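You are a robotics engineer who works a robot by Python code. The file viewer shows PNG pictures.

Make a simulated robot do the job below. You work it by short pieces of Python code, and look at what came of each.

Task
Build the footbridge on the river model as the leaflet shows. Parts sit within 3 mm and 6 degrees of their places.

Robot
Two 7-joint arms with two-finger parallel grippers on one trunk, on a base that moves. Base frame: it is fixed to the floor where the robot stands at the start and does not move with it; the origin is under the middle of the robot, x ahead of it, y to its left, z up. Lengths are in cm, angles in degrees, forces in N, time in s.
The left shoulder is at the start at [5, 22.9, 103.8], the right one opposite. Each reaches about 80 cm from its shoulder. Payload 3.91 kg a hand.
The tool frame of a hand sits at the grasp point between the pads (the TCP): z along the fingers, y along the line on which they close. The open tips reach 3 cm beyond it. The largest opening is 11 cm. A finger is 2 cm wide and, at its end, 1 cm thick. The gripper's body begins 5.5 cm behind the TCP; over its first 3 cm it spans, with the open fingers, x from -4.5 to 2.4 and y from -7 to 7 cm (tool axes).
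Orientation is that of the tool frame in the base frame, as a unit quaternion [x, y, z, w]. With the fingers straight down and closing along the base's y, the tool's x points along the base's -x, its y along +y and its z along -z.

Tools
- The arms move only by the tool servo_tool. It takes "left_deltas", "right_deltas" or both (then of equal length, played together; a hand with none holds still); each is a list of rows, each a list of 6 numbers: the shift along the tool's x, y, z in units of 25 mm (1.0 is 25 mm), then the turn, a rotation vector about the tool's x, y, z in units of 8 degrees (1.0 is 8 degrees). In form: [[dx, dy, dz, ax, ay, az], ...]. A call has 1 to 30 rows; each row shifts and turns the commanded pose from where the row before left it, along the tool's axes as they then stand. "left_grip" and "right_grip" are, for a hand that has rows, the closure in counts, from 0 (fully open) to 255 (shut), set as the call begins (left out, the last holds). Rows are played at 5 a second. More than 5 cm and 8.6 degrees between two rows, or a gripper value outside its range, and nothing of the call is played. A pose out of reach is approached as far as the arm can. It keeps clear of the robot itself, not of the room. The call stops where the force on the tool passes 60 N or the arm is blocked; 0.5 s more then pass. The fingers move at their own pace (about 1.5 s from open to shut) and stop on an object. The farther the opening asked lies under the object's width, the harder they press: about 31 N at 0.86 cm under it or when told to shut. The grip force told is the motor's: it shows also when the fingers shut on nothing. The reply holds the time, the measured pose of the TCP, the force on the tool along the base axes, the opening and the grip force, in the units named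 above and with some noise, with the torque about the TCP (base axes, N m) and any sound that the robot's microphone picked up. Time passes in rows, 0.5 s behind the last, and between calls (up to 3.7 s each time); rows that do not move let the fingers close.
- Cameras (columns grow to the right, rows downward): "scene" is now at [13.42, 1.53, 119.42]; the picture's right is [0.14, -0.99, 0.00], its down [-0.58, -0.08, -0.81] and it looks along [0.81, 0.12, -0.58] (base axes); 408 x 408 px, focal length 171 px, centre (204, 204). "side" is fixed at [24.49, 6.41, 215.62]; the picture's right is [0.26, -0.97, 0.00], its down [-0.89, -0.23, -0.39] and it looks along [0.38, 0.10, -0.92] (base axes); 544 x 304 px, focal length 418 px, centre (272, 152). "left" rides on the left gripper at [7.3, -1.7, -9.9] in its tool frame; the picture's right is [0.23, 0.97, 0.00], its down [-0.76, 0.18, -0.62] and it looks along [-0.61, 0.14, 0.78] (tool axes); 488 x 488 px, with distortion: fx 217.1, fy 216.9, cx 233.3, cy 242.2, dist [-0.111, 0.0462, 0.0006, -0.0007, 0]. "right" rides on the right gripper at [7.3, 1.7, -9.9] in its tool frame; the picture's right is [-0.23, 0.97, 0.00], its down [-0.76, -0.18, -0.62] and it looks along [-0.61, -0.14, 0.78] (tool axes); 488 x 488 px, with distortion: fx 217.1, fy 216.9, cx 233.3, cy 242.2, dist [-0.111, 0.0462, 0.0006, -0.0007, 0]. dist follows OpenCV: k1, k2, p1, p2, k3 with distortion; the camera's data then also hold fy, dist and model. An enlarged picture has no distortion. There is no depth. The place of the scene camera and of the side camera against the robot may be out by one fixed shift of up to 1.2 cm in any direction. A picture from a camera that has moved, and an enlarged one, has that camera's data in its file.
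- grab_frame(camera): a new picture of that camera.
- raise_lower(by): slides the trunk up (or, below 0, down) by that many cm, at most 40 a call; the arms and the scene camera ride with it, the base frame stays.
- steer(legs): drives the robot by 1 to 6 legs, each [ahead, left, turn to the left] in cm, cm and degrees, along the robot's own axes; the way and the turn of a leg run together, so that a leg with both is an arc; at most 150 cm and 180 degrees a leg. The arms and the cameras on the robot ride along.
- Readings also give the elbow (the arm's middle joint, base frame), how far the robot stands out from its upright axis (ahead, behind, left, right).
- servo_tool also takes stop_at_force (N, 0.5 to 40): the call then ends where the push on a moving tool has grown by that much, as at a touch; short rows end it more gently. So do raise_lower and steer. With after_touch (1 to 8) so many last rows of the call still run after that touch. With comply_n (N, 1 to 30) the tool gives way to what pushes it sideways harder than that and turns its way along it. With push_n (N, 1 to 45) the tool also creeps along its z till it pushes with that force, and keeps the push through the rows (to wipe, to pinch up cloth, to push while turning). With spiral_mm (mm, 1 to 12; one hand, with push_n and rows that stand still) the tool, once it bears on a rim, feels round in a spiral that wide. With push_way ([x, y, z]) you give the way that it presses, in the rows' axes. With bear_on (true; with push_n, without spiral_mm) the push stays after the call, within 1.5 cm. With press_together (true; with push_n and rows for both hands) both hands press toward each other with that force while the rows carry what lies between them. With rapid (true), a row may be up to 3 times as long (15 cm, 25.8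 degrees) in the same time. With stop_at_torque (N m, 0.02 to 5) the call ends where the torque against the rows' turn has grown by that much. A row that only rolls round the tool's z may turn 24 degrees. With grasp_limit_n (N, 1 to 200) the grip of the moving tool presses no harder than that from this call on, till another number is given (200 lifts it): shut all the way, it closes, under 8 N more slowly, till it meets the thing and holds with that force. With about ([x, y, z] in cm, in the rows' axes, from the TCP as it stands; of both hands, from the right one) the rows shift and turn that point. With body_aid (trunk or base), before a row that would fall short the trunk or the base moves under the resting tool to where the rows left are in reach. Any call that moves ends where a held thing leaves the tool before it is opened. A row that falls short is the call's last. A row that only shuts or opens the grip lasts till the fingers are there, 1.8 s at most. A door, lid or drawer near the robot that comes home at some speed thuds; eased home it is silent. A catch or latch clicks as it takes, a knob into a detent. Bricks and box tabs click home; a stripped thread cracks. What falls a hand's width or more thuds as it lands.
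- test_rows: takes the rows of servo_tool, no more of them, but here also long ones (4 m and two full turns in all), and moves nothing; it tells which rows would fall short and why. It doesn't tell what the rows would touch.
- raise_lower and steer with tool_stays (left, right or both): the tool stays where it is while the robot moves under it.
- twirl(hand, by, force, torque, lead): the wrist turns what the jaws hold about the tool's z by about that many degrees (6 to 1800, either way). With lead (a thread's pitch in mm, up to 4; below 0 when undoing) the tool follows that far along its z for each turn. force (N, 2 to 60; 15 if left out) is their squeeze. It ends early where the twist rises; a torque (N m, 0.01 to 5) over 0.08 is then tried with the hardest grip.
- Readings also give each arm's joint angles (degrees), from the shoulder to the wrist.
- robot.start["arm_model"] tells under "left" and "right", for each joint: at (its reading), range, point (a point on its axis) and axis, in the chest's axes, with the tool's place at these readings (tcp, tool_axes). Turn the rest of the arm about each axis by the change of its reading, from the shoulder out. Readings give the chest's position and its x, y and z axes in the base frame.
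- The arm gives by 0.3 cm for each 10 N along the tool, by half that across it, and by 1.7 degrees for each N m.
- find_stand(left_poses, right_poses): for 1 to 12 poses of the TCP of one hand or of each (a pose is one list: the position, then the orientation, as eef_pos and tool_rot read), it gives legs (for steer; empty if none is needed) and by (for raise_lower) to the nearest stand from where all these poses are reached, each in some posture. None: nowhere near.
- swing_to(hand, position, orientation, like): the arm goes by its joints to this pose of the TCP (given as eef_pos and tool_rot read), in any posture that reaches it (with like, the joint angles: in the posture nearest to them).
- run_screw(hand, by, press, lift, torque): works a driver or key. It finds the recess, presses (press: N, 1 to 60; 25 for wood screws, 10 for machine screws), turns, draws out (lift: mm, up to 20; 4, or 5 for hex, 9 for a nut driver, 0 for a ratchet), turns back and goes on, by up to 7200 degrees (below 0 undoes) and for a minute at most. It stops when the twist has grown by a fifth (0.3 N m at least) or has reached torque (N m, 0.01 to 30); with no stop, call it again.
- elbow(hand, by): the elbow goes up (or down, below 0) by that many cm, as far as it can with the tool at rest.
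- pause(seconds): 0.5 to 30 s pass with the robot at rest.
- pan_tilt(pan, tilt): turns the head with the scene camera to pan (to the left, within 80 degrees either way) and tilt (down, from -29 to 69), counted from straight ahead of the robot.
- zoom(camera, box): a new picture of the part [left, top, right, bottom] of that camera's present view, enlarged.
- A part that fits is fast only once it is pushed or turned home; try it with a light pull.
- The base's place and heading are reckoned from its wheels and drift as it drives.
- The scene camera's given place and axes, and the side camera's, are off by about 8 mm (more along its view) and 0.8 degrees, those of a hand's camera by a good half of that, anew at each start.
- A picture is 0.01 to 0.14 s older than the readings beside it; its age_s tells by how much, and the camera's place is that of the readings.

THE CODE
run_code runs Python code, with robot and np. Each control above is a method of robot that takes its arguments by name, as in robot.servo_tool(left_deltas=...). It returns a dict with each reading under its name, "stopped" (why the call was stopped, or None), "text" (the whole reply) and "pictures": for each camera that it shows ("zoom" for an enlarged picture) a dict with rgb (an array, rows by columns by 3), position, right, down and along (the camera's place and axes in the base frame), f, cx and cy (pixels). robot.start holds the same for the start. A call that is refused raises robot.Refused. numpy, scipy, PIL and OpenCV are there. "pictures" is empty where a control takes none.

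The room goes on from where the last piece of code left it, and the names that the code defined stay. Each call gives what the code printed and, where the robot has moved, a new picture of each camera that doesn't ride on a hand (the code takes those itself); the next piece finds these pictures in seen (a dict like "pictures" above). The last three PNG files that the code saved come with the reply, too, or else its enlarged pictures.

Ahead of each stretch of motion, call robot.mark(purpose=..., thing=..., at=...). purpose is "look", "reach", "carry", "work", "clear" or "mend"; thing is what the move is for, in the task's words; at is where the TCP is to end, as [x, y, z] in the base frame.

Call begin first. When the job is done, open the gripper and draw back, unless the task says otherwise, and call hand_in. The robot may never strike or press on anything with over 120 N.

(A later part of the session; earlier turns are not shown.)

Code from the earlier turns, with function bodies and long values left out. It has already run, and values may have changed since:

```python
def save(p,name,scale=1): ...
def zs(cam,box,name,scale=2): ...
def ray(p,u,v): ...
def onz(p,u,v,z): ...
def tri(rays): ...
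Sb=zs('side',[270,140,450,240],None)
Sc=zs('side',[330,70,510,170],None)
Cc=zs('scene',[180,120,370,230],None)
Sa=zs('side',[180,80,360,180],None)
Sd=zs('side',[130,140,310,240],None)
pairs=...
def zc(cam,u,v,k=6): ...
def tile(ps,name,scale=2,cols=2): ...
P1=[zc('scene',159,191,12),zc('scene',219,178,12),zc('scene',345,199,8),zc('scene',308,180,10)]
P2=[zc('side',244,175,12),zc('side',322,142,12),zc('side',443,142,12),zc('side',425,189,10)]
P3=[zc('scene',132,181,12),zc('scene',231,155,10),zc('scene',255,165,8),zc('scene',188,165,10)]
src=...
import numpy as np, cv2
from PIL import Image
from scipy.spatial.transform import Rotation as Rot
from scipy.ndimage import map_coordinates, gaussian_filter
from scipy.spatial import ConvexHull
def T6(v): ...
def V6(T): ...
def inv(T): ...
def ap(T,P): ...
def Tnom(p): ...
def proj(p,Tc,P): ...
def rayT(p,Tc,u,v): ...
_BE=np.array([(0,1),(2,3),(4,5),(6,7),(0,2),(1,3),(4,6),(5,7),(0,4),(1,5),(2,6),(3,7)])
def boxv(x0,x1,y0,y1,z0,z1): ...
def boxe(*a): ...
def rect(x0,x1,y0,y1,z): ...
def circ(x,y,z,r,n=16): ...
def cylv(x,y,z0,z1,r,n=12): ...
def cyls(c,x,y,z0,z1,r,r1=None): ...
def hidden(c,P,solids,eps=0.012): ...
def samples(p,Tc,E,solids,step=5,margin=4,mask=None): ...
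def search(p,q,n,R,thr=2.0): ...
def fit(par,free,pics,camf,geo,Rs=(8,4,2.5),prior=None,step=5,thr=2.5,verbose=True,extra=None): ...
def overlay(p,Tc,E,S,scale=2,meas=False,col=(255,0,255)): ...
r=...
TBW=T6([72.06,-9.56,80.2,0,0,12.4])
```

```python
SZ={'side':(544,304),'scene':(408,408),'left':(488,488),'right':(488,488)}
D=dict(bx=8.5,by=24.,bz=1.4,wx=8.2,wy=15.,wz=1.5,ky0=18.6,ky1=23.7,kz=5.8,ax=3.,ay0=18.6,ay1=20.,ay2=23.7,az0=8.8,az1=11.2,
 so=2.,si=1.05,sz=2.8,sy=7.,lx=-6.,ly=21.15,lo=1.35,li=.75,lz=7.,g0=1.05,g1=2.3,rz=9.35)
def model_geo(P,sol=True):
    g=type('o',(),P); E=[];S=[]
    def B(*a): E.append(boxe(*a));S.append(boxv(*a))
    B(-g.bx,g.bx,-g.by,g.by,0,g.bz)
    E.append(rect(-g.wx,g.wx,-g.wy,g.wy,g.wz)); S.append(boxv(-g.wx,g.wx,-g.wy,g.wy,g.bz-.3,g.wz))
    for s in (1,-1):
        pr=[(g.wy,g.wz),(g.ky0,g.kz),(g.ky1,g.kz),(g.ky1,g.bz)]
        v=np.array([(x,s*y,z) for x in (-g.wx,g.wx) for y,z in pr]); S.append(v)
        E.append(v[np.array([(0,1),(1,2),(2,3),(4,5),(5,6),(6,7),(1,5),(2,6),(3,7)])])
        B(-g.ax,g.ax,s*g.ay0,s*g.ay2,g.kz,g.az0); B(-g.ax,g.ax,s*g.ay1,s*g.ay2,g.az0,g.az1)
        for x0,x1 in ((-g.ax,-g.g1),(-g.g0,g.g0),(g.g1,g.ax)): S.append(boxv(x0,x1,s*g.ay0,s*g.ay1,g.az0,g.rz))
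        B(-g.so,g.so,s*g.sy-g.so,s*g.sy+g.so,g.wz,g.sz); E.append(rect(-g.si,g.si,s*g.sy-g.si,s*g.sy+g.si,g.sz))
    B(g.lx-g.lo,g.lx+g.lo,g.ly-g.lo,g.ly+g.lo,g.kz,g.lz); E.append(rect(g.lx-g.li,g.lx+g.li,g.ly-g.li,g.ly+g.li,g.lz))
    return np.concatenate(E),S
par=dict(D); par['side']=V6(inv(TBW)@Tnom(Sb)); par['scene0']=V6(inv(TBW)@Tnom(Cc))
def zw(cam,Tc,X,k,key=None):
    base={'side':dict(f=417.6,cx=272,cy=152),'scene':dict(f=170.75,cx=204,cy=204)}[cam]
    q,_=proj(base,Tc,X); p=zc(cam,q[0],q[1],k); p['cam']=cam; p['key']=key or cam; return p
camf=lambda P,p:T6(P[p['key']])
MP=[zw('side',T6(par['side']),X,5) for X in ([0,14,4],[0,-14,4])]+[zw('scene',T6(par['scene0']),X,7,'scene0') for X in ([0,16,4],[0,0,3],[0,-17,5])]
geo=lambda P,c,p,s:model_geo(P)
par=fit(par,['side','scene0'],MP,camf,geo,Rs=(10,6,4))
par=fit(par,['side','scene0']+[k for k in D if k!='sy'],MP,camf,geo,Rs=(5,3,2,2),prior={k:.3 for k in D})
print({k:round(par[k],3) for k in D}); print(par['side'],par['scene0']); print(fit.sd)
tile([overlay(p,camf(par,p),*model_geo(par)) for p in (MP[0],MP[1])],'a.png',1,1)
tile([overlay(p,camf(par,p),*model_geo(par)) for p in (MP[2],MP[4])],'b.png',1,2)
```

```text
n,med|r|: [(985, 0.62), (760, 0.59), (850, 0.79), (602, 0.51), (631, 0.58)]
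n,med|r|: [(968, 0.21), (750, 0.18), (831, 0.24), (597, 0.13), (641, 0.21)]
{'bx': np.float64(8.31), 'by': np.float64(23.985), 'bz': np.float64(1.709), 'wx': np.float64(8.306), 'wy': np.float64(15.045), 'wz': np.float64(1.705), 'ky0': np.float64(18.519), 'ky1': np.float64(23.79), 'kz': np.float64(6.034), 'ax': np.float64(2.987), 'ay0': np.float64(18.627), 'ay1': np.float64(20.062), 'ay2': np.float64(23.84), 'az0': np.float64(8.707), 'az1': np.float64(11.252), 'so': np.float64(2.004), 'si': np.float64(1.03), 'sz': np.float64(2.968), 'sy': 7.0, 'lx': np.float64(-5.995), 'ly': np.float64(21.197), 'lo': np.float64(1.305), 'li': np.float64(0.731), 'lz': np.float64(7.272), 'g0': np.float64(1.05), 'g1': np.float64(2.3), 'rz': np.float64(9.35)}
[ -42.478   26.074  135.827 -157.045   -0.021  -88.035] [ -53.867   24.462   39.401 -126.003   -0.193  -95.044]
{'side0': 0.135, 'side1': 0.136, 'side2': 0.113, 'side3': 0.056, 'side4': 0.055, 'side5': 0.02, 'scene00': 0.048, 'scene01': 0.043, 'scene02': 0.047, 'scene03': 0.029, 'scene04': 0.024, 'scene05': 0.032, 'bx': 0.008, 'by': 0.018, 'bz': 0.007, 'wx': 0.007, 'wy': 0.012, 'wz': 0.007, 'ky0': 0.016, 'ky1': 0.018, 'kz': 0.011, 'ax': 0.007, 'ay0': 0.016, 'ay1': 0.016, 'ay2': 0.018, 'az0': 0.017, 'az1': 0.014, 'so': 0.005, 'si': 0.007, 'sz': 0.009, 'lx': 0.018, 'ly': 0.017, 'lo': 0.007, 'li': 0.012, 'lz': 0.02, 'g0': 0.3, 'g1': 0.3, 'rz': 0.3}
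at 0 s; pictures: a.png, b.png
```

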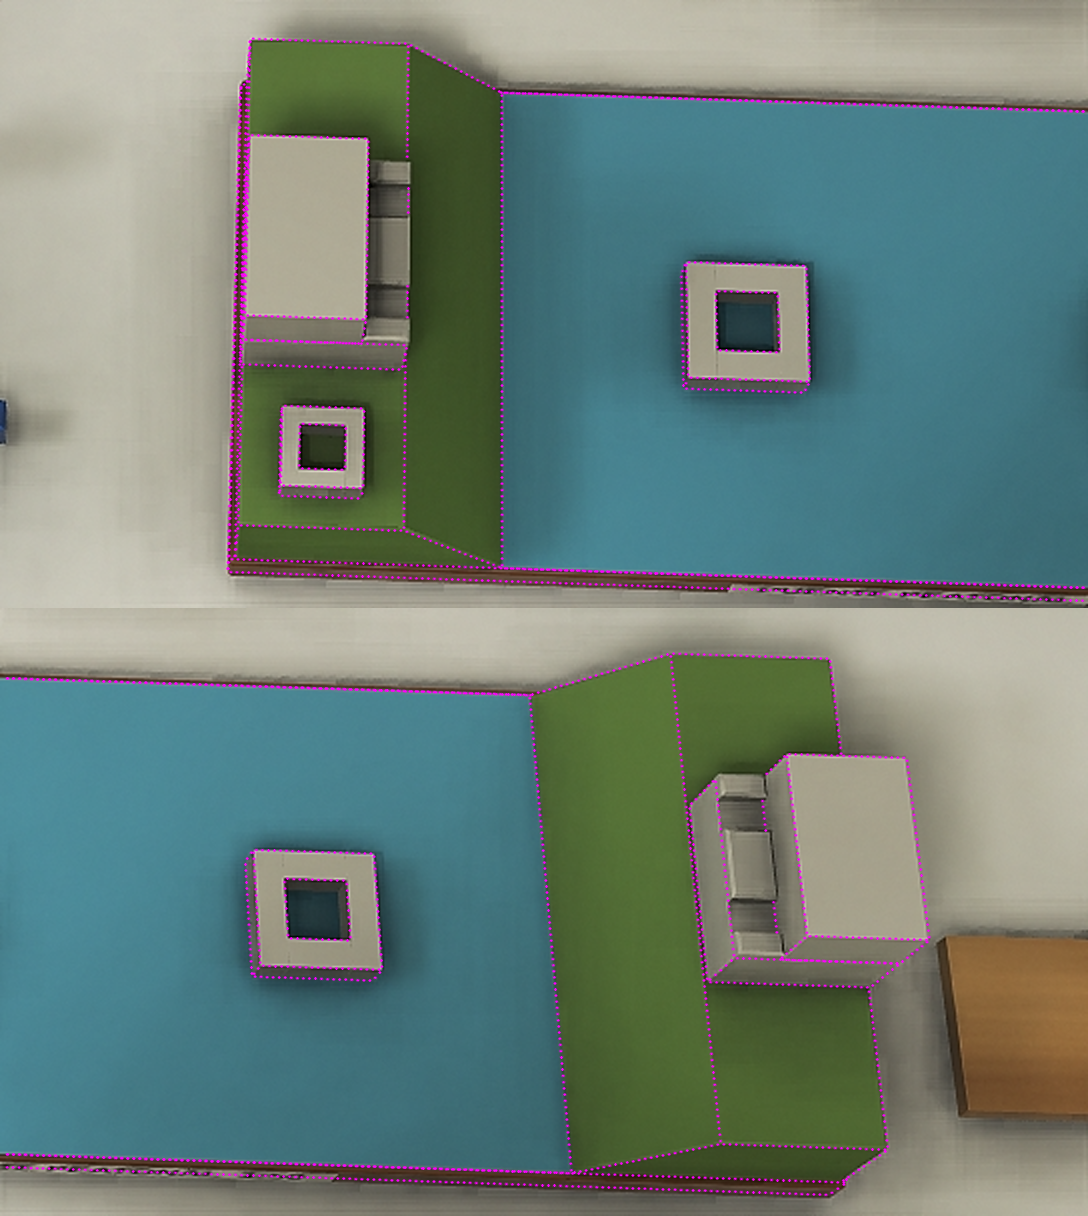

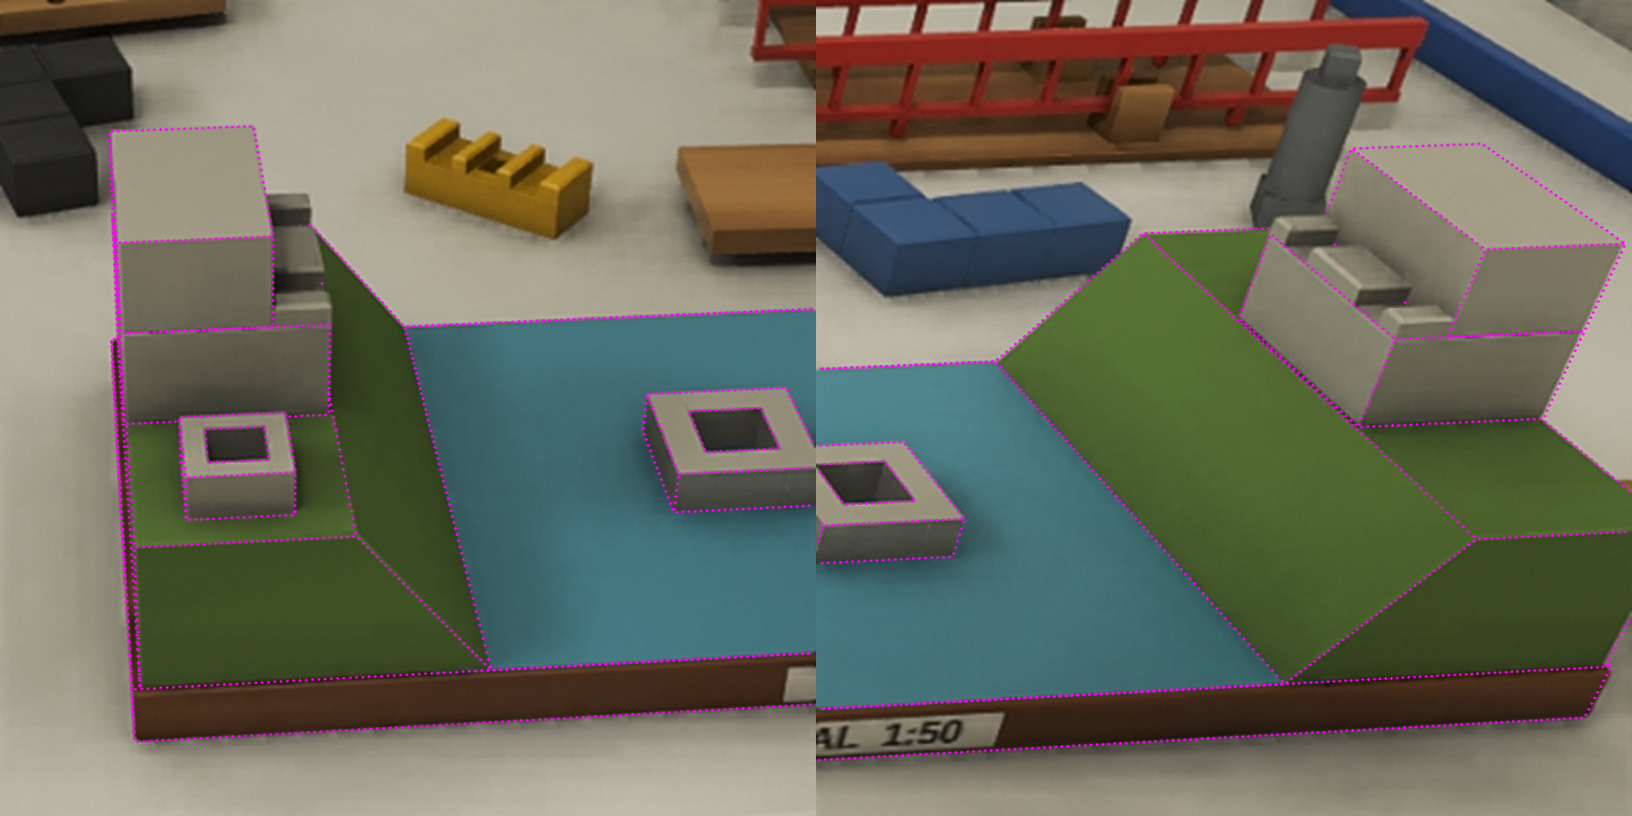

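```python
Ts=T6(par['side']);Tc0=T6(par['scene0'])
def tp(ps,u,v,scale,cols=2):
    h,w=ps[0]['rgb'].shape[:2]; w*=scale;h*=scale
    k=int(u//w)+cols*int(v//h); return ps[k],(u%w)/scale,(v%h)/scale
def rs(ps,u,v,sc,T): p,u,v=tp(ps,u,v,sc); return rayT(p,T,u,v)
def hit(r,z,ax=2): o,d=r; return o+d*(z-o[ax])/d[ax]
for n,(a,b,PP) in {'pierA base bot FR':((453,332),(472,628),P1),'base bot FL':((355,303),(361,616),P1),'base bot BR':((487,235),(516,562),P1),'base top FR':((452,313),(463,565),P1),'base top FL':((351,284),(349,554),P1),
 'peg top c':((399,153),(380,254),P1),'peg bot FR':((417,200),(405,324),P1),'peg bot FL':((369,185),(347,318),P1),
 'capB bot FR':((1301,380),(1337,522),P1),'capB bot FL':((1065,196),(1078,441),P1),'capB top FR':((1311,343),(1341,440),P1),'capB top BR':((1387,260),(1399,393),P1),'capB top FL':((1072,158),(1080,360),P1),'capB groove':((1101,192),(1111,390),P1),'groove2':((1144,226),(1160,402),P1),'groove3':((1165,243),(1181,409),P1),'groove4':((1235,297),(1258,433),P1),
 'pierB top':((484,594),(1176,902),P1)}.items():
    X,e=tri([rs(P2,*a,1.5,Ts),rs(PP,*b,2,Tc0)]);print(n,X,np.round(e,2))
for n,a in {'pierB FL':(290,755),'pierB FR':(386,799)}.items(): print(n,hit(rs(P2,*a,1.5,Ts),0))
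for n,(S,u,v,z) in {'capA FL':(Sa,212,614,0),'capA FR':(Sa,334,521,0),'slabA BL':(Sa,737,120,1.5),'slabA BR':(Sa,1056,80,1.5),'slabA h1':(Sa,898,114,1.5),'slabA h2':(Sa,915,211,1.5),
 'slabB BL':(Sc,95,641,1.5),'slabB BR':(Sc,436,659,1.5),'slabB h1':(Sc,264,665,1.5),'slabB h2':(Sc,267,775,1.5),'gA L':(Sd,89,507,1.5),'gA Lf':(Sd,95,545,0),'gA R':(Sd,1173,548,1.5),'gA Rf':(Sd,1174,585,0),'gB far L':(Sc,1251,78,1.5),'gB far R':(Sc,1274,79,1.5),'gB far Lb':(Sc,1233,98,0),'lamp F':(Sc,152,277,0),'lamp L':(Sc,132,250,0),'lamp R':(Sc,179,261,0),
 'rack FL':(Sc,262,538,0),'rack FR':(Sc,1118,564,0)}.items(): print(n,hit(rayT(S,Ts,u/3,v/3),z))
for n,(PP,u,v,z) in {'slabC h1':(P1,283,1160,1.5),'slabC h2':(P1,420,1264,1.5),'slabC FL':(P1,182,1294,1.5),'slabC FR':(P1,697,1266,1.5),'gB near L':(P1,462,1043,0),'gB near R':(P1,491,1041,0),'lampF':(P3,1219,603,0),'slabA h2':(P3,1222,1238,1.5),'slabB h2':(P3,308,1480,1.5)}.items(): print(n,hit(rs(PP,u,v,2,Tc0),z))
for k in ('bulb','railFL','railFR','railBL','railBR','slab2hole','tableBR'):
    S,a,b=pairs[k]; print(k,tri([rayT(S,Ts,a[0]/3,a[1]/3),rayT(Cc,Tc0,b[0]/4,b[1]/4)]))
for n,(u,v) in {'rail top':(1369,590),'toprail bot':(1366,628),'botrail top':(1358,692),'botrail bot':(1358,708),'pin bot':(1588,729),'pinL':(1579,715),'pinR':(1601,715),'post1':(1478,655),'post2':(1580,655)}.items(): print(n,hit(rs(P3,u,v,2,Tc0),26.6,0))
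```

```text
pierA base bot FR [ 3.935 36.351  0.172] [0.01 0.01]
base bot FL [ 4.457 38.256  0.167] [0.01 0.01]
base bot BR [ 5.927 35.822  0.147] [0. 0.]
base top FR [ 3.86  36.298  1.492] [0. 0.]
base top FL [ 4.384 38.24   1.469] [0.01 0.01]
peg top c [ 5.135 37.038  6.692] [0.02 0.02]
peg bot FR [ 4.592 36.729  5.695] [0.02 0.02]
peg bot FL [ 4.846 37.656  5.707] [0. 0.]
capB bot FR [16.212  8.815  0.124] [0.02 0.02]
capB bot FL [20.056 13.445  0.088] [0.02 0.02]
capB top FR [16.227  8.85   1.924] [0.01 0.01]
capB top BR [18.04   7.346  1.949] [0. 0.]
capB top FL [20.038 13.472  1.92 ] [0.02 0.02]
capB groove [19.523 12.88   1.489] [0. 0.]
groove2 [18.777 12.025  1.569] [0.03 0.03]
groove3 [18.422 11.637  1.58 ] [0.01 0.01]
groove4 [17.315 10.276  1.568] [0.01 0.01]
pierB top [ 19.843 -31.627   6.649] [0.04 0.04]
pierB FL [ 19.365 -30.335   0.   ]
pierB FR [ 18.476 -32.117   0.   ]
capA FL [15.944 52.386  0.   ]
capA FR [20.112 47.958  0.   ]
slabA BL [38.067 32.765  1.5  ]
slabA BR [40.421 19.721  1.5  ]
slabA h1 [38.579 26.179  1.5  ]
slabA h2 [34.058 25.364  1.5  ]
slabB BL [19.666  3.934  1.5  ]
slabB BR [19.352 -9.305  1.5  ]
slabB h1 [18.865 -2.604  1.5  ]
slabB h2 [14.229 -2.501  1.5  ]
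gA L [-2.971 71.624  1.5  ]
gA Lf [-3.983 71.678  0.   ]
gA R [-3.16  31.585  1.5  ]
gA Rf [-4.136 31.545  0.   ]
gB far L [ 47.134 -44.95    1.5  ]
gB far R [ 47.118 -45.901   1.5  ]
gB far Lb [ 47.117 -44.841   0.   ]
lamp F [36.915  0.856  0.   ]
lamp L [38.165  1.636  0.   ]
lamp R [37.71  -0.282  0.   ]
rack FL [25.112 -3.106  0.   ]
rack FR [ 25.133 -37.082   0.   ]
slabC h1 [ -0.22  -35.111   1.5  ]
slabC h2 [ -4.853 -35.107   1.5  ]
slabC FL [ -5.546 -28.485   1.5  ]
slabC FR [ -5.492 -41.755   1.5  ]
gB near L [  7.234 -46.951   0.   ]
gB near R [  7.27  -47.864   0.   ]
lampF [37.105  0.855  0.   ]
slabA h2 [34.244 25.38   1.5  ]
slabB h2 [14.451 -2.563  1.5  ]
bulb (array([37.709,  0.718, 11.371]), [0.009765587143191848, 0.009765587143194917])
railFL (array([26.898, -0.481,  4.479]), [0.018564613767205255, 0.0185646137672017])
railFR (array([ 26.794, -39.719,   4.631]), [0.053165239483392385, 0.0531652394833939])
railBL (array([32.439, -0.467,  4.592]), [0.02961538626216201, 0.029615386262165276])
railBR (array([ 32.364, -39.625,   4.735]), [0.011255688945457129, 0.011255688945450423])
slab2hole (array([14.148, -2.438,  1.706]), [0.020571336269864276, 0.020571336269865157])
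tableBR (array([ 49.434, -54.973,   0.005]), [0.014628266246185814, 0.014628266246187767])
rail top [26.6   -0.279  4.769]
toprail bot [26.6   -0.328  3.737]
botrail top [26.6   -0.334  1.969]
botrail bot [26.6   -0.389  1.518]
pin bot [26.6   -6.656  0.689]
pinL [26.6   -6.347  1.099]
pinR [26.6   -6.942  1.076]
post1 [26.6   -3.385  2.888]
post2 [26.6   -6.101  2.791]
at 0 s; pictures: none, as the robot has not moved
```

```python
D2=dict(pb=1.,ph=1.3,pr=.95,pz=5.55,pg=.46,pt=6.55,cx_=3.,cy_=1.17,ch=1.4,ct=1.9,ci=.5,c0=.55,c1=1.07,c2=2.22,gl=20.,gw=.5,gh=1.6,
 dx=3.,dy=6.63,dz0=.6,dz1=1.6,hx=2.3,hr=.37,rl=19.6,rw=.3,rb=.4,rt0=2.25,rt1=3.25,rp=13.3,rpl=.8,rpr=.3,mb=.7,mh=2.,mr0=.25,mr1=.2,mz=10.4,tx0=-13.,tx1=49.4,ty0=-55.)
def part_geo(kind,P,c):
    g=type('o',(),P);E=[];S=[]
    def B(*a): E.append(boxe(*a));S.append(boxv(*a))
    if kind=='pier':
        B(-g.pb,g.pb,-g.pb,g.pb,0,g.ph);B(-g.pg,g.pg,-g.pg,g.pg,g.pz,g.pt)
        E.append(cyls(c,0,0,g.ph,g.pz,g.pr));E.append(circ(0,0,g.pz,g.pr));S.append(cylv(0,0,g.ph,g.pz,g.pr))
    if kind=='cap':
        pr=[(g.cx_,0),(g.cx_,g.ct),(g.c2,g.ct),(g.c2,g.ch),(g.c1,g.ch),(g.c1,g.ct),(g.c0,g.ct),(g.c0,g.ch)]
        pr=pr+[(-x,z) for x,z in pr[::-1]]
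        a=np.array([(x,-g.cy_,z) for x,z in pr]);b=a*[1,-1,1]
        E+=[np.stack([a,np.roll(a,-1,0)],1),np.stack([b,np.roll(b,-1,0)],1),np.stack([a,b],1),rect(-g.ci,g.ci,-g.ci,g.ci,g.ch)]
        S.append(boxv(-g.cx_,g.cx_,-g.cy_,g.cy_,0,g.ch))
        for s in (1,-1):
            S.append(boxv(s*g.c2,s*g.cx_,-g.cy_,g.cy_,0,g.ct));S.append(boxv(s*g.c0,s*g.c1,-g.cy_,g.cy_,0,g.ct))
    if kind=='gird': B(-g.gw,g.gw,-g.gl,g.gl,0,g.gh)
    if kind=='slab':
        B(-g.dx,g.dx,-g.dy,g.dy,g.dz0,g.dz1)
        for s in (1,-1):E.append(circ(s*g.hx,0,g.dz1,g.hr))
    if kind=='rail':
        B(-g.rw,g.rw,-g.rl,g.rl,0,g.rb);B(-g.rw,g.rw,-g.rl,g.rl,g.rt0,g.rt1)
        for s in (1,0,-1):E.append(cyls(c,0,s*g.rp,-g.rpl,0,g.rpr))
    if kind=='lamp':
        B(-g.mb,g.mb,-g.mb,g.mb,0,g.mh);E.append(cyls(c,0,0,g.mh,g.mz,g.mr0,g.mr1))
    return np.concatenate(E),S
def geo(P,c,p,sol=True):
    E=[];S=[]
    for n in p['objs']:
        if n=='model': e,s=model_geo(P)
        else:
            T=T6(P[n]);e,s=part_geo(n[:-1],P,ap(inv(T),c));e=ap(T,e);s=[ap(T,v) for v in s] if sol else []
        E.append(e);S+=s
    return np.concatenate(E),S
par.update(D2)
par.update(pierA=[5.15,37.05,0,0,0,-15],pierB=[19.85,-31.65,0,0,0,-26.5],capA=[18.9,50.97,0,0,0,-46.7],capB=[19.05,10.4,0,0,0,50.3],
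 girdA=[-3.57,51.6,0,0,0,-.25],girdB=[27.15,-46.4,0,0,0,93],slabA=[36.3,25.75,0,0,0,10.2],slabB=[16.5,-2.53,0,0,0,-1.35],slabC=[-2.65,-35.0,0,0,0,0],
 railA=[26.85,-20.0,1.4,0,0,0],railB=[32.4,-20.0,1.4,0,0,0],lampA=[37.8,.7,0,0,0,33])
OB=['pierA','pierB','capA','capB','girdA','girdB','slabA','slabB','slabC','railA','railB','lampA']
for p in MP:p['objs']=['model']
par['bx']=8.5;par['bz']=1.5
for k in ('side','scene0'): par[k][2]-=.12
for k in ('wz','kz','az0','az1','sz','lz','rz'): par[k]-=.12
OP={}
for n in OB:
    T=T6(par[n]);kd=n[:-1]
    pts={'pier':[(0,0,3)],'cap':[(0,0,1)],'gird':[(0,15,1),(0,-15,1)],'slab':[(0,0,1)],'rail':[(0,14,1),(0,-14,1)],'lamp':[(0,0,5)]}[kd]
    OP[n]=[]
    for X in pts:
        for cam,key in (('side','side'),('scene','scene0')):
            p=zw(cam,T6(par[key]),ap(T,X),10 if kd in('pier','cap','lamp') else 8,key);p['objs']=[n] if kd!='rail' else ['railA','railB'];OP[n].append(p)
    par=fit(par,[(n,[0,1,5])],OP[n],camf,geo,Rs=(8,4))
allp=MP+sum(OP.values(),[])
free=['side','scene0']+[k for k in list(D)+list(D2) if k not in('sy','g0','g1','rz','tx0','tx1','ty0','rpl','mz')]+[(n,[0,1,5] if n[:4]!='rail' else [0,1,2,4,5]) for n in OB]
import time;t0=time.time()
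par=fit(par,free,allp,camf,geo,Rs=(4,2.5,2),prior={k:.2 for k in list(D)+list(D2)})
print(time.time()-t0)
print({k:round(float(par[k]),3) for k in list(D)+list(D2)})
for k in ['side','scene0']+OB: print(k,par[k])
def ov(p,s=1.5,P=None):
    P=P or par;Tc=camf(P,p);return overlay(p,Tc,*geo(P,Tc[:3,3],p),s)
tile([ov(OP[n][1],1.25) for n in ('pierA','capA','girdA','slabB','railA','lampA')],'a.png',1,3)
tile([ov(OP[n][0],1.25) for n in ('pierB','capB','girdB','slabA','railA','lampA')],'b.png',1,2)
```

```text
n,med|r|: [(123, 0.78), (116, 0.75)]
n,med|r|: [(127, 0.77), (96, 0.73)]
n,med|r|: [(272, 0.69), (180, 0.73)]
n,med|r|: [(271, 0.69), (163, 0.66)]
n,med|r|: [(240, 0.23), (198, 0.76), (245, 0.2), (207, 0.73)]
n,med|r|: [(165, 0.16), (173, 0.7), (163, 0.13), (191, 0.65)]
n,med|r|: [(274, 0.3), (172, 1.34)]
n,med|r|: [(292, 0.4), (203, 1.04)]
n,med|r|: [(313, 0.28), (220, 0.86)]
n,med|r|: [(949, 0.72), (533, 0.67), (924, 0.74), (486, 0.8)]
n,med|r|: [(938, 0.36), (493, 0.58), (961, 0.37), (566, 0.58)]
n,med|r|: [(97, 0.49), (91, 0.45)]
n,med|r|: [(960, 0.24), (751, 0.2), (830, 0.21), (586, 0.14), (621, 0.23), (117, 0.12), (117, 0.18), (127, 0.14), (94, 0.21), (276, 0.14), (183, 0.29), (276, 0.14), (165, 0.33), (240, 0.13), (199, 0.14), (246, 0.1), (207, 0.12), (165, 0.16), (171, 0.2), (163, 0.16), (187, 0.26), (271, 0.11), (170, 0.13), (284, 0.15), (201, 0.15), (311, 0.15), (219, 0.12), (928, 0.15), (528, 0.16), (899, 0.15), (466, 0.18), (910, 0.15), (479, 0.15), (911, 0.13), (543, 0.18), (98, 0.08), (93, 0.18)]
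5.7755866050720215
{'bx': 8.489, 'by': 23.988, 'bz': 1.462, 'wx': 8.307, 'wy': 15.047, 'wz': 1.554, 'ky0': 18.528, 'ky1': 23.792, 'kz': 5.883, 'ax': 2.987, 'ay0': 18.634, 'ay1': 20.066, 'ay2': 23.846, 'az0': 8.542, 'az1': 11.104, 'so': 2.004, 'si': 1.031, 'sz': 2.82, 'sy': 7.0, 'lx': -5.987, 'ly': 21.201, 'lo': 1.305, 'li': 0.731, 'lz': 7.118, 'g0': 1.05, 'g1': 2.3, 'rz': 9.23, 'pb': 0.999, 'ph': 1.326, 'pr': 0.999, 'pz': 5.515, 'pg': 0.505, 'pt': 6.517, 'cx_': 3.0, 'cy_': 1.204, 'ch': 1.329, 'ct': 1.852, 'ci': 0.535, 'c0': 0.603, 'c1': 1.148, 'c2': 2.256, 'gl': 19.996, 'gw': 0.501, 'gh': 1.658, 'dx': 2.998, 'dy': 6.612, 'dz0': 0.598, 'dz1': 1.493, 'hx': 2.3, 'hr': 0.345, 'rl': 19.594, 'rw': 0.295, 'rb': 0.336, 'rt0': 2.192, 'rt1': 3.145, 'rp': 13.347, 'rpl': 0.8, 'rpr': 0.282, 'mb': 0.698, 'mh': 2.305, 'mr0': 0.281, 'mr1': 0.201, 'mz': 10.4, 'tx0': -13.0, 'tx1': 49.4, 'ty0': -55.0}
side [ -42.232   26.13   135.766 -157.154   -0.038  -88.038]
scene0 [ -53.9     24.469   39.222 -125.962   -0.184  -95.054]
pierA [  5.134  37.036   0.      0.      0.    -14.835]
pierB [ 19.705 -31.582   0.      0.      0.    -25.785]
capA [ 18.662  50.959   0.      0.      0.    -47.463]
capB [18.996 10.389  0.     0.     0.    50.526]
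girdA [-3.652 51.522  0.     0.     0.    -0.256]
girdB [ 26.934 -46.13    0.      0.      0.     92.687]
slabA [36.184 25.756  0.     0.     0.     9.984]
slabB [16.45  -2.542  0.     0.     0.    -1.529]
slabC [ -2.731 -34.888   0.      0.      0.      0.214]
railA [ 26.709 -20.005   1.437   0.     -0.063   0.004]
railB [ 32.305 -20.001   1.44    0.     -0.059   0.005]
lampA [37.618  0.71   0.     0.     0.    29.22 ]
at 0 s; pictures: a.png, b.png
```

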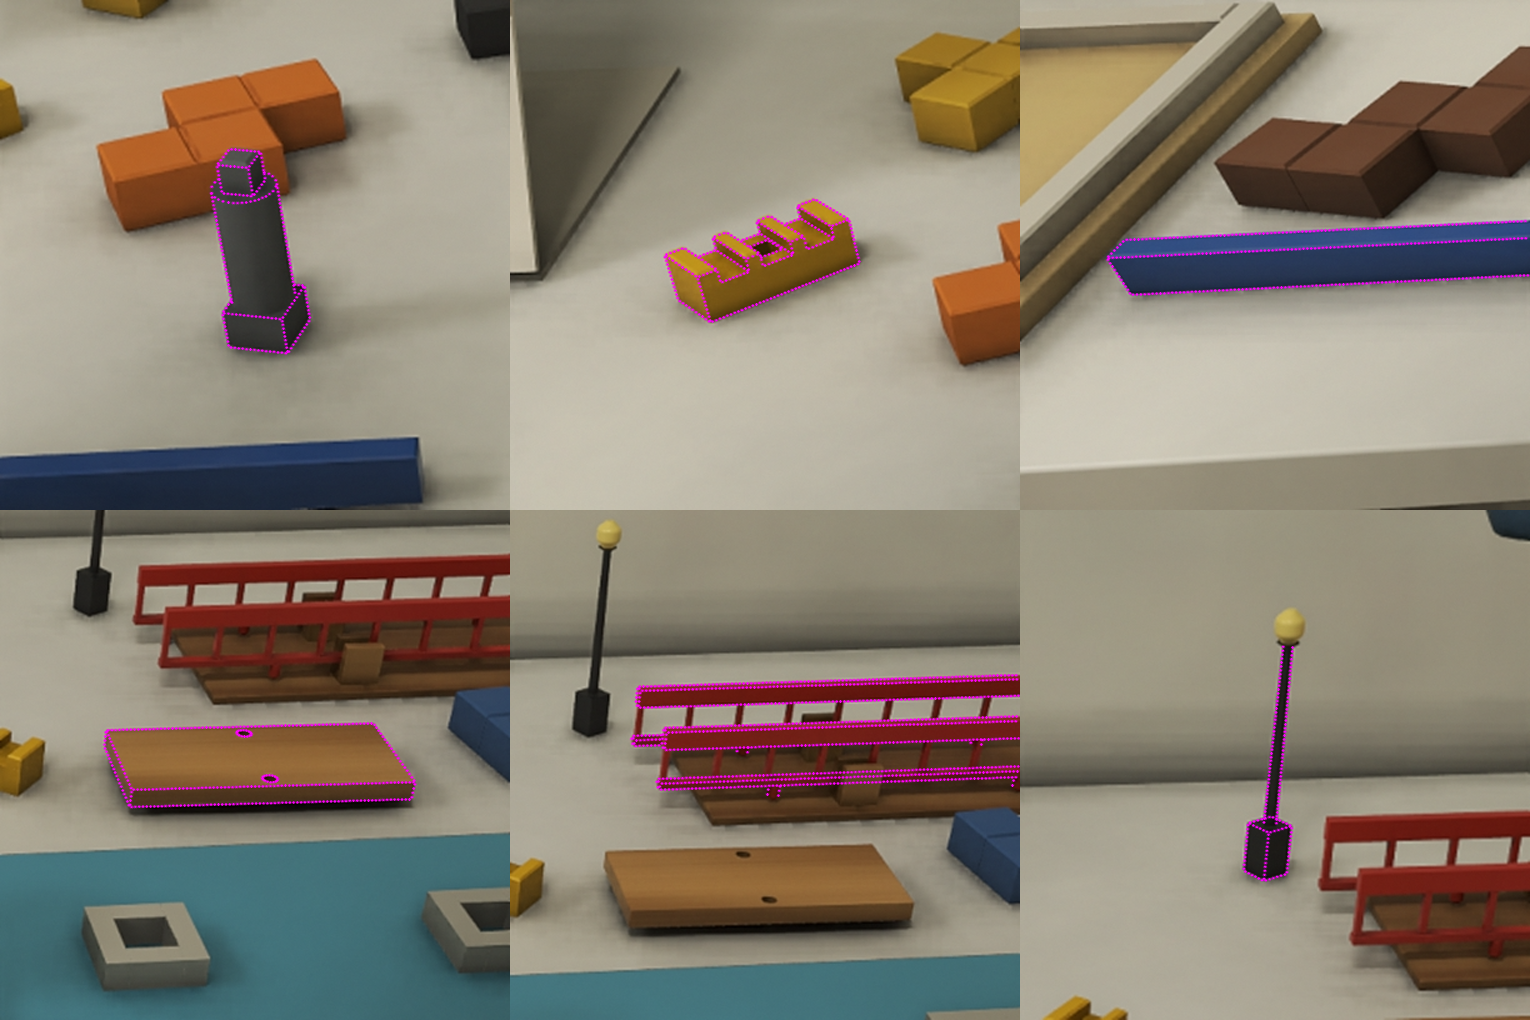

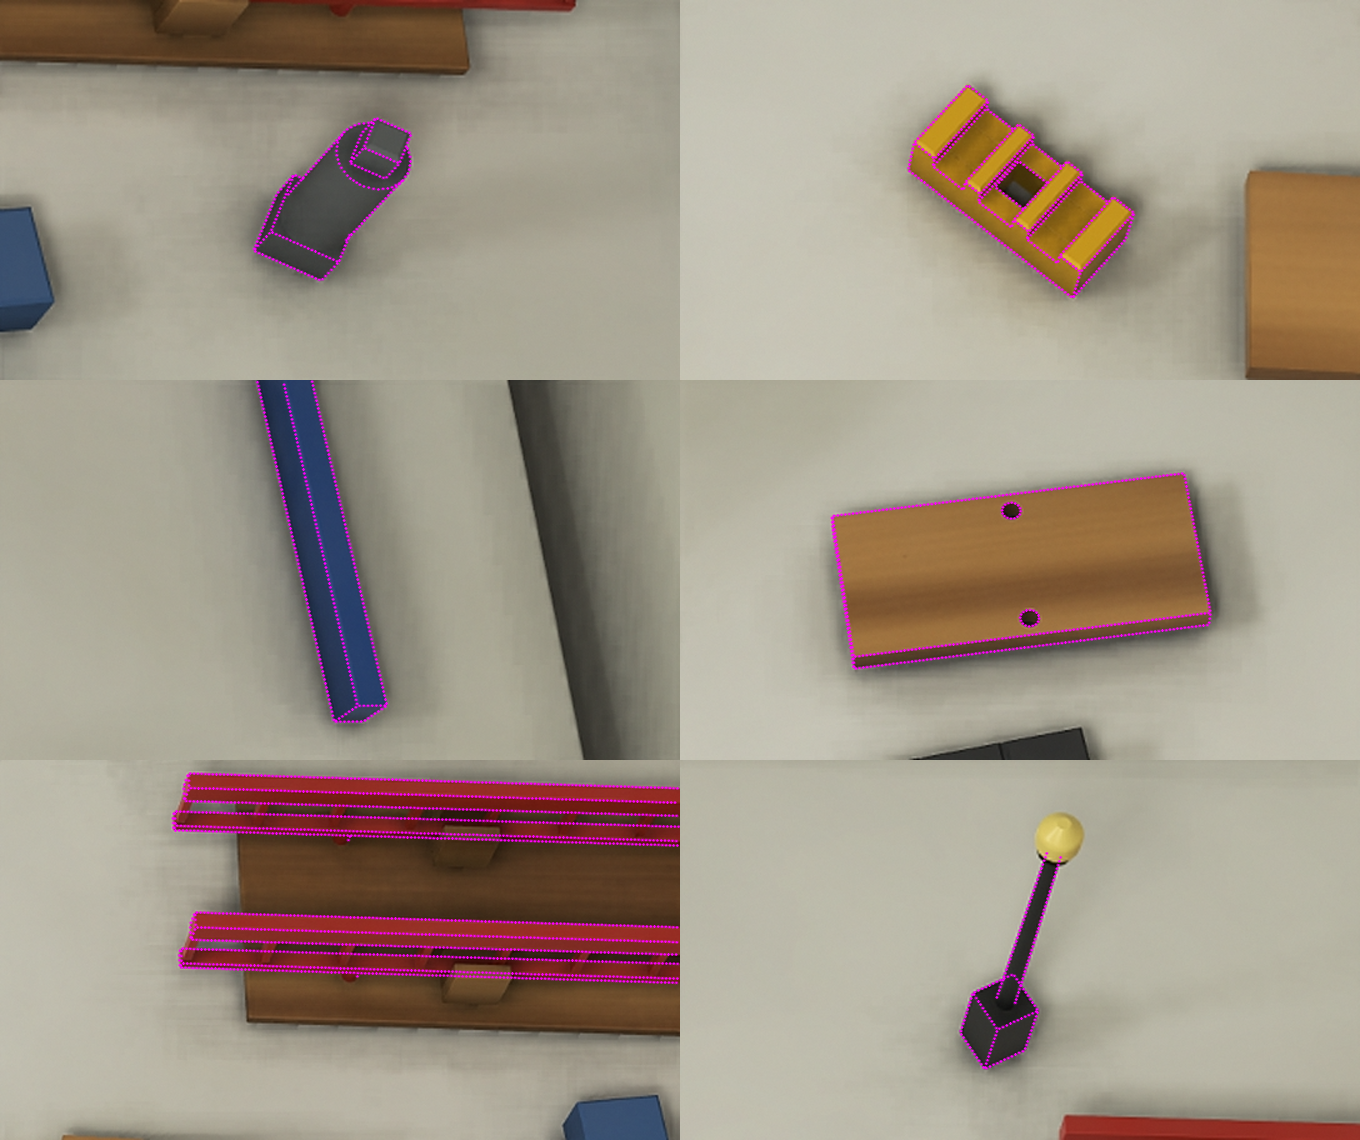

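```python
FL=[zc('left',110,225,4),zc('left',340,260,4)];FR=[zc('right',125,258,4),zc('right',355,220,4)]
tile(FL+FR,'a.png',1.5,2)
FS=[zc('scene',30,115,6),zc('scene',100,118,6),zc('scene',258,108,6),zc('scene',355,110,6)]
tile(FS,'b.png',1.5,2)
p=robot.start['pictures']['scene']
for uv in ((165,388),(250,371)):
    print([onz(p,*uv,z) for z in (10,20,40,60,80,100)])
```

```text
[array([24.806, 20.514, 10.   ]), array([23.765, 18.779, 20.   ]), array([21.684, 15.309, 40.   ]), array([19.603, 11.839, 60.   ]), array([17.522,  8.369, 80.   ]), array([ 15.441,   4.899, 100.   ])]
[array([ 35.744, -16.847,  10.   ]), array([ 33.704, -15.168,  20.   ]), array([ 29.623, -11.809,  40.   ]), array([25.543, -8.45 , 60.   ]), array([21.463, -5.091, 80.   ]), array([ 17.382,  -1.732, 100.   ])]
at 0 s; pictures: a.png, b.png
```

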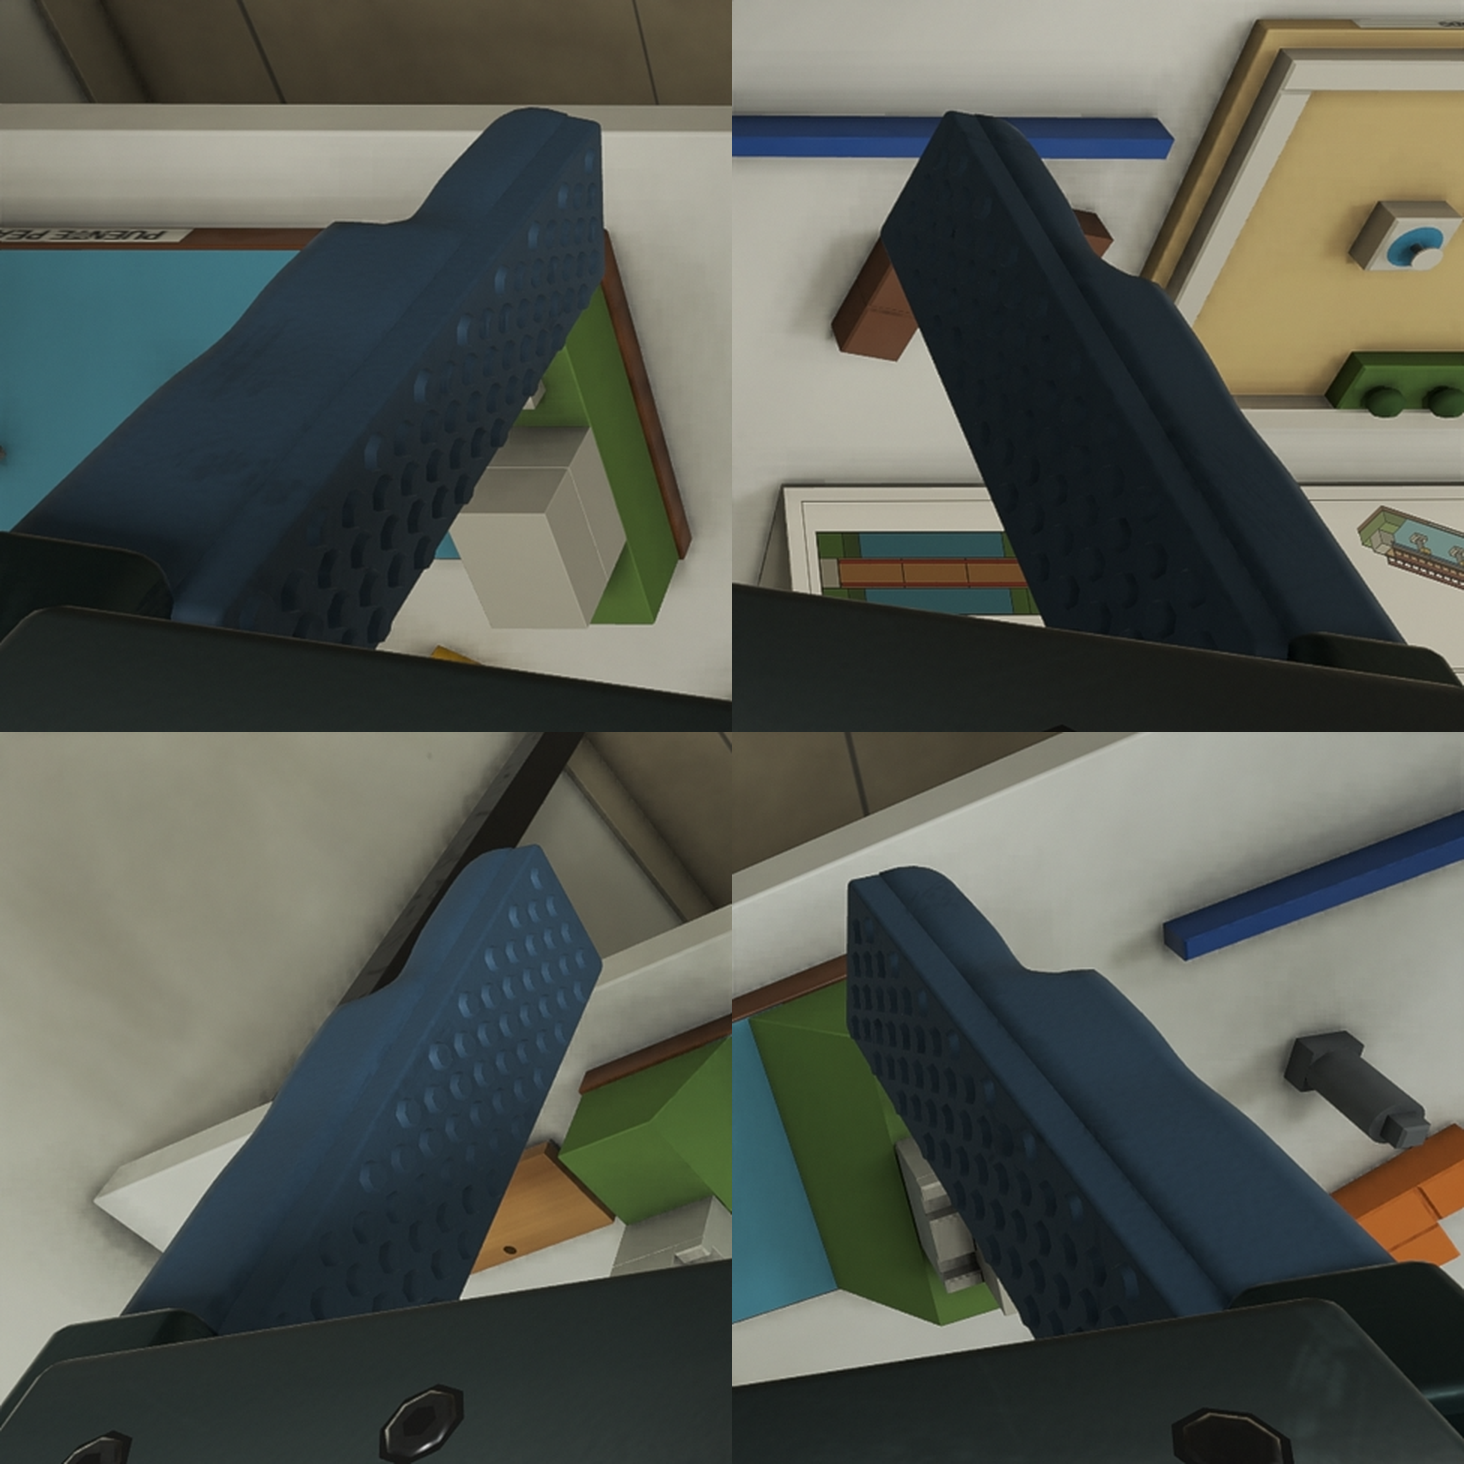

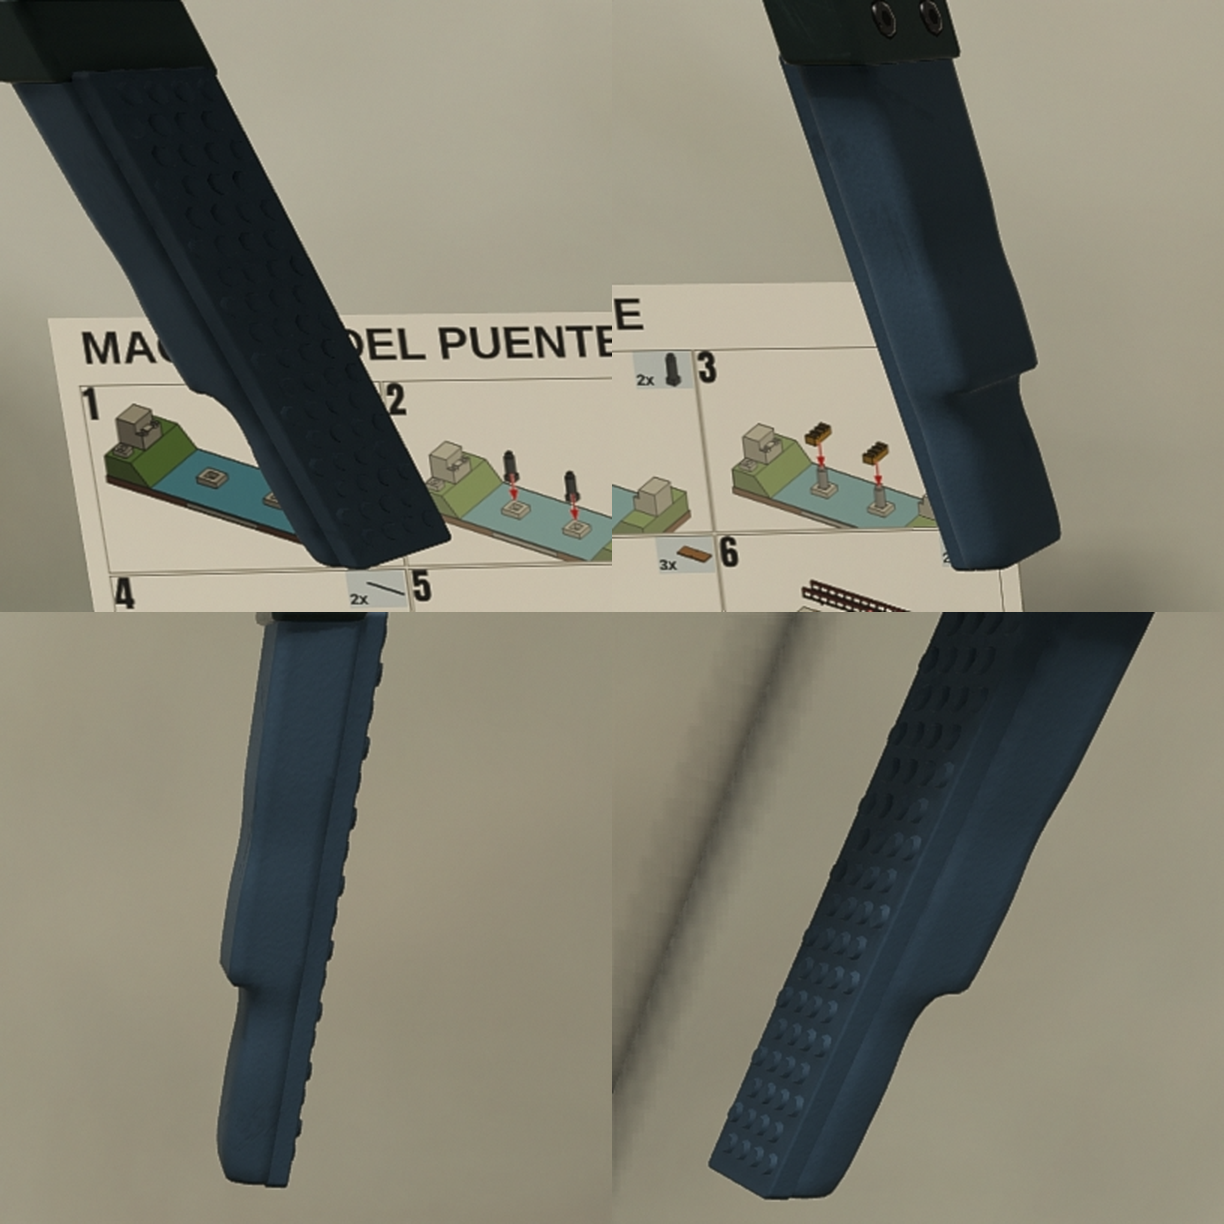

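```python
tile([zc('scene',215,370,2.5),zc('right',230,30,2.2),zc('left',200,30,2.2),zc('scene',204,280,1.3)],'a.png',1.2,2)
```

```text
at 0 s; pictures: a.png
```

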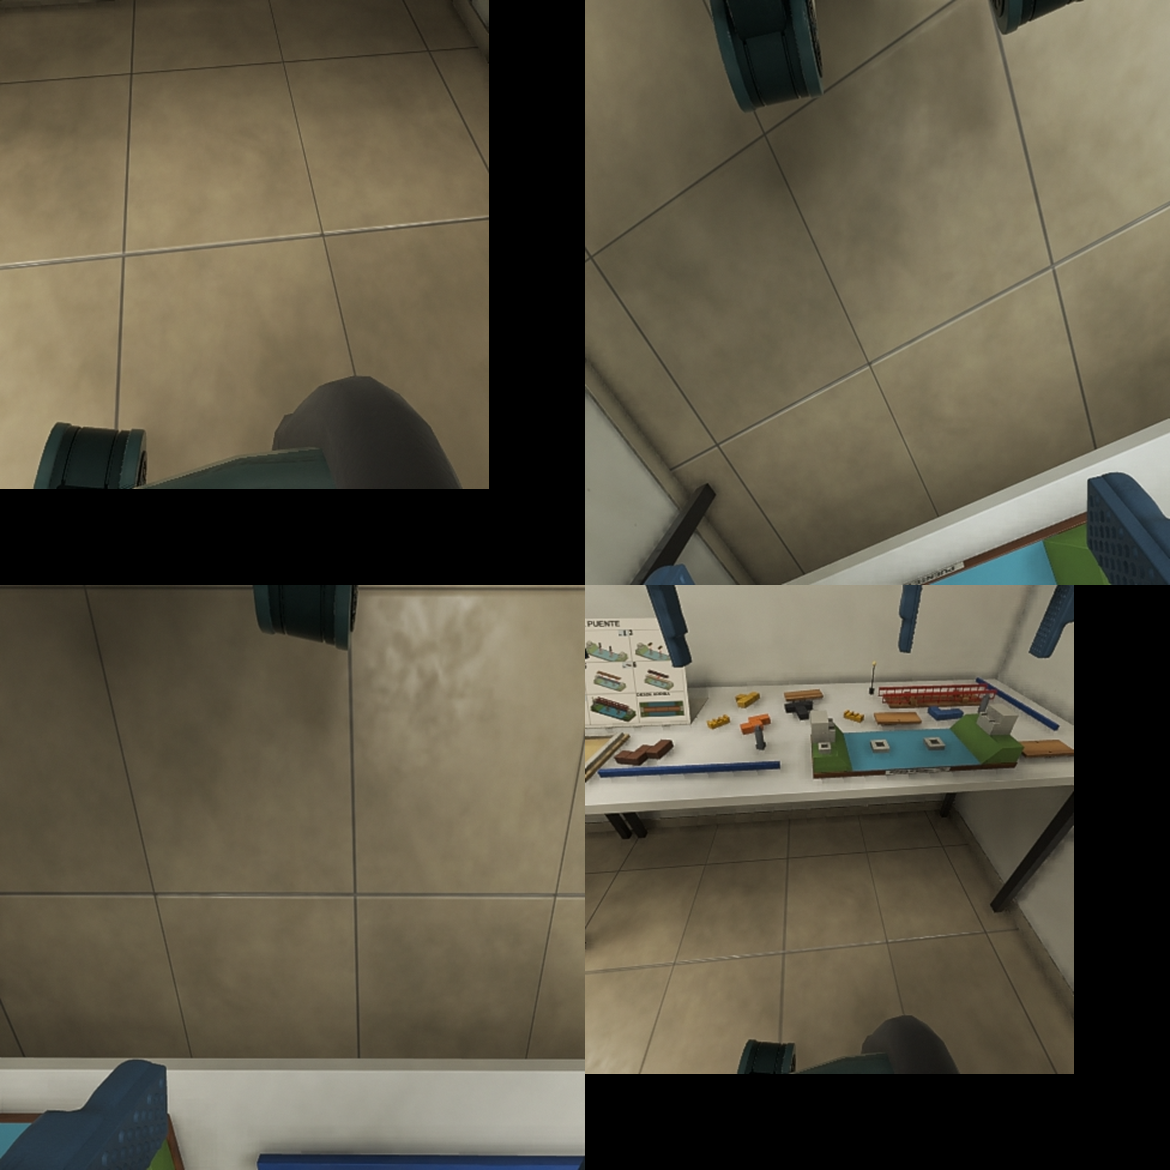

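```python
def Tq(pos,q):
    T=np.eye(4);T[:3,:3]=Rot.from_quat(q).as_matrix();T[:3,3]=pos;return T
st=robot.start
def TB(h,s=None): s=s or st; return Tq(s[h+'_eef_pos'],s[h+'_tool_rot'])
def hand_solids(T,gap):
    g=gap/2
    return [ap(T,v) for v in (boxv(-1.2,1.2,g-.0,g+1.25,0,3.12),boxv(-1.2,1.2,-g+.0,-g-1.25,0,3.12),boxv(-1.25,1.25,g,g+1.75,-5.6,.7),boxv(-1.25,1.25,-g,-g-1.75,-5.6,.7),boxv(-4.7,2.7,-7.8,7.8,-9,-5.0),boxv(-4.7,3,-6.5,6.5,-22,-9))]
TWB=T6(par['scene0'])@inv(Tnom(Cc)); print(V6(TWB),V6(T6(par['side'])@inv(Tnom(Sb))))
TWB=inv(T6([72.06,-9.56,80.2,0,0,12.4]))
HP={'left':FL+[zc('left',230,255,4),zc('left',40,240,4)],'right':FR+[zc('right',250,250,4),zc('right',430,200,4)]}
for h in HP:
    for p in HP[h]: p['key']=h+'0';p['cam']=h;p['objs']=['model']+OB
# initial pose from a few hand-picked points
pts={'left':[((1174,139),ap(T6(par['girdA']),(-.5,20,1.66))),((545,513),(-2.99,23.85,11.1)),((590,628),(2.99,23.85,11.1)),((653,624),(8.3,23.8,5.88)),((692,541),(8.49,24,0))],
'right':[((1187,960),ap(T6(par['girdA']),(.5,-20,1.66))),((840,1288),(8.3,15.05,1.55)),((940,1324),(8.3,18.53,5.88)),((510,1250),ap(T6(par['slabC']),(2.3*0-2.3,0,1.5))),((650,1124),(-8.3,-18.53,5.88)),((571,1158),(-8.3,-23.8,5.88))]}
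for h in HP:
    Tc=TWB@Tnom(HP[h][0])
    for uv,X in pts[h]:
        p,u,v=tp(FL+FR,*uv,1.5);print(h,proj(p,Tc,X)[0]-(u,v))
tile([overlay(p,TWB@Tnom(p),*geo(par,(TWB@Tnom(p))[:3,3],p),1) for h in HP for p in HP[h]],'a.png',.8,4)
```

```text
[-68.184  25.774 -80.101  -0.24    0.374 -13.362] [-68.782  25.122 -79.703  -0.122   0.312 -12.813]
left [-14.388  21.683]
left [ 0.789 15.476]
left [-2.444 13.957]
left [-1.822 13.301]
left [-2.582 12.199]
right [ 0.427 13.518]
right [0.628 9.241]
right [ 3.052 11.102]
right [-34.375 -25.195]
right [4.38  8.262]
right [-4.93   8.816]
at 0 s; pictures: a.png
```

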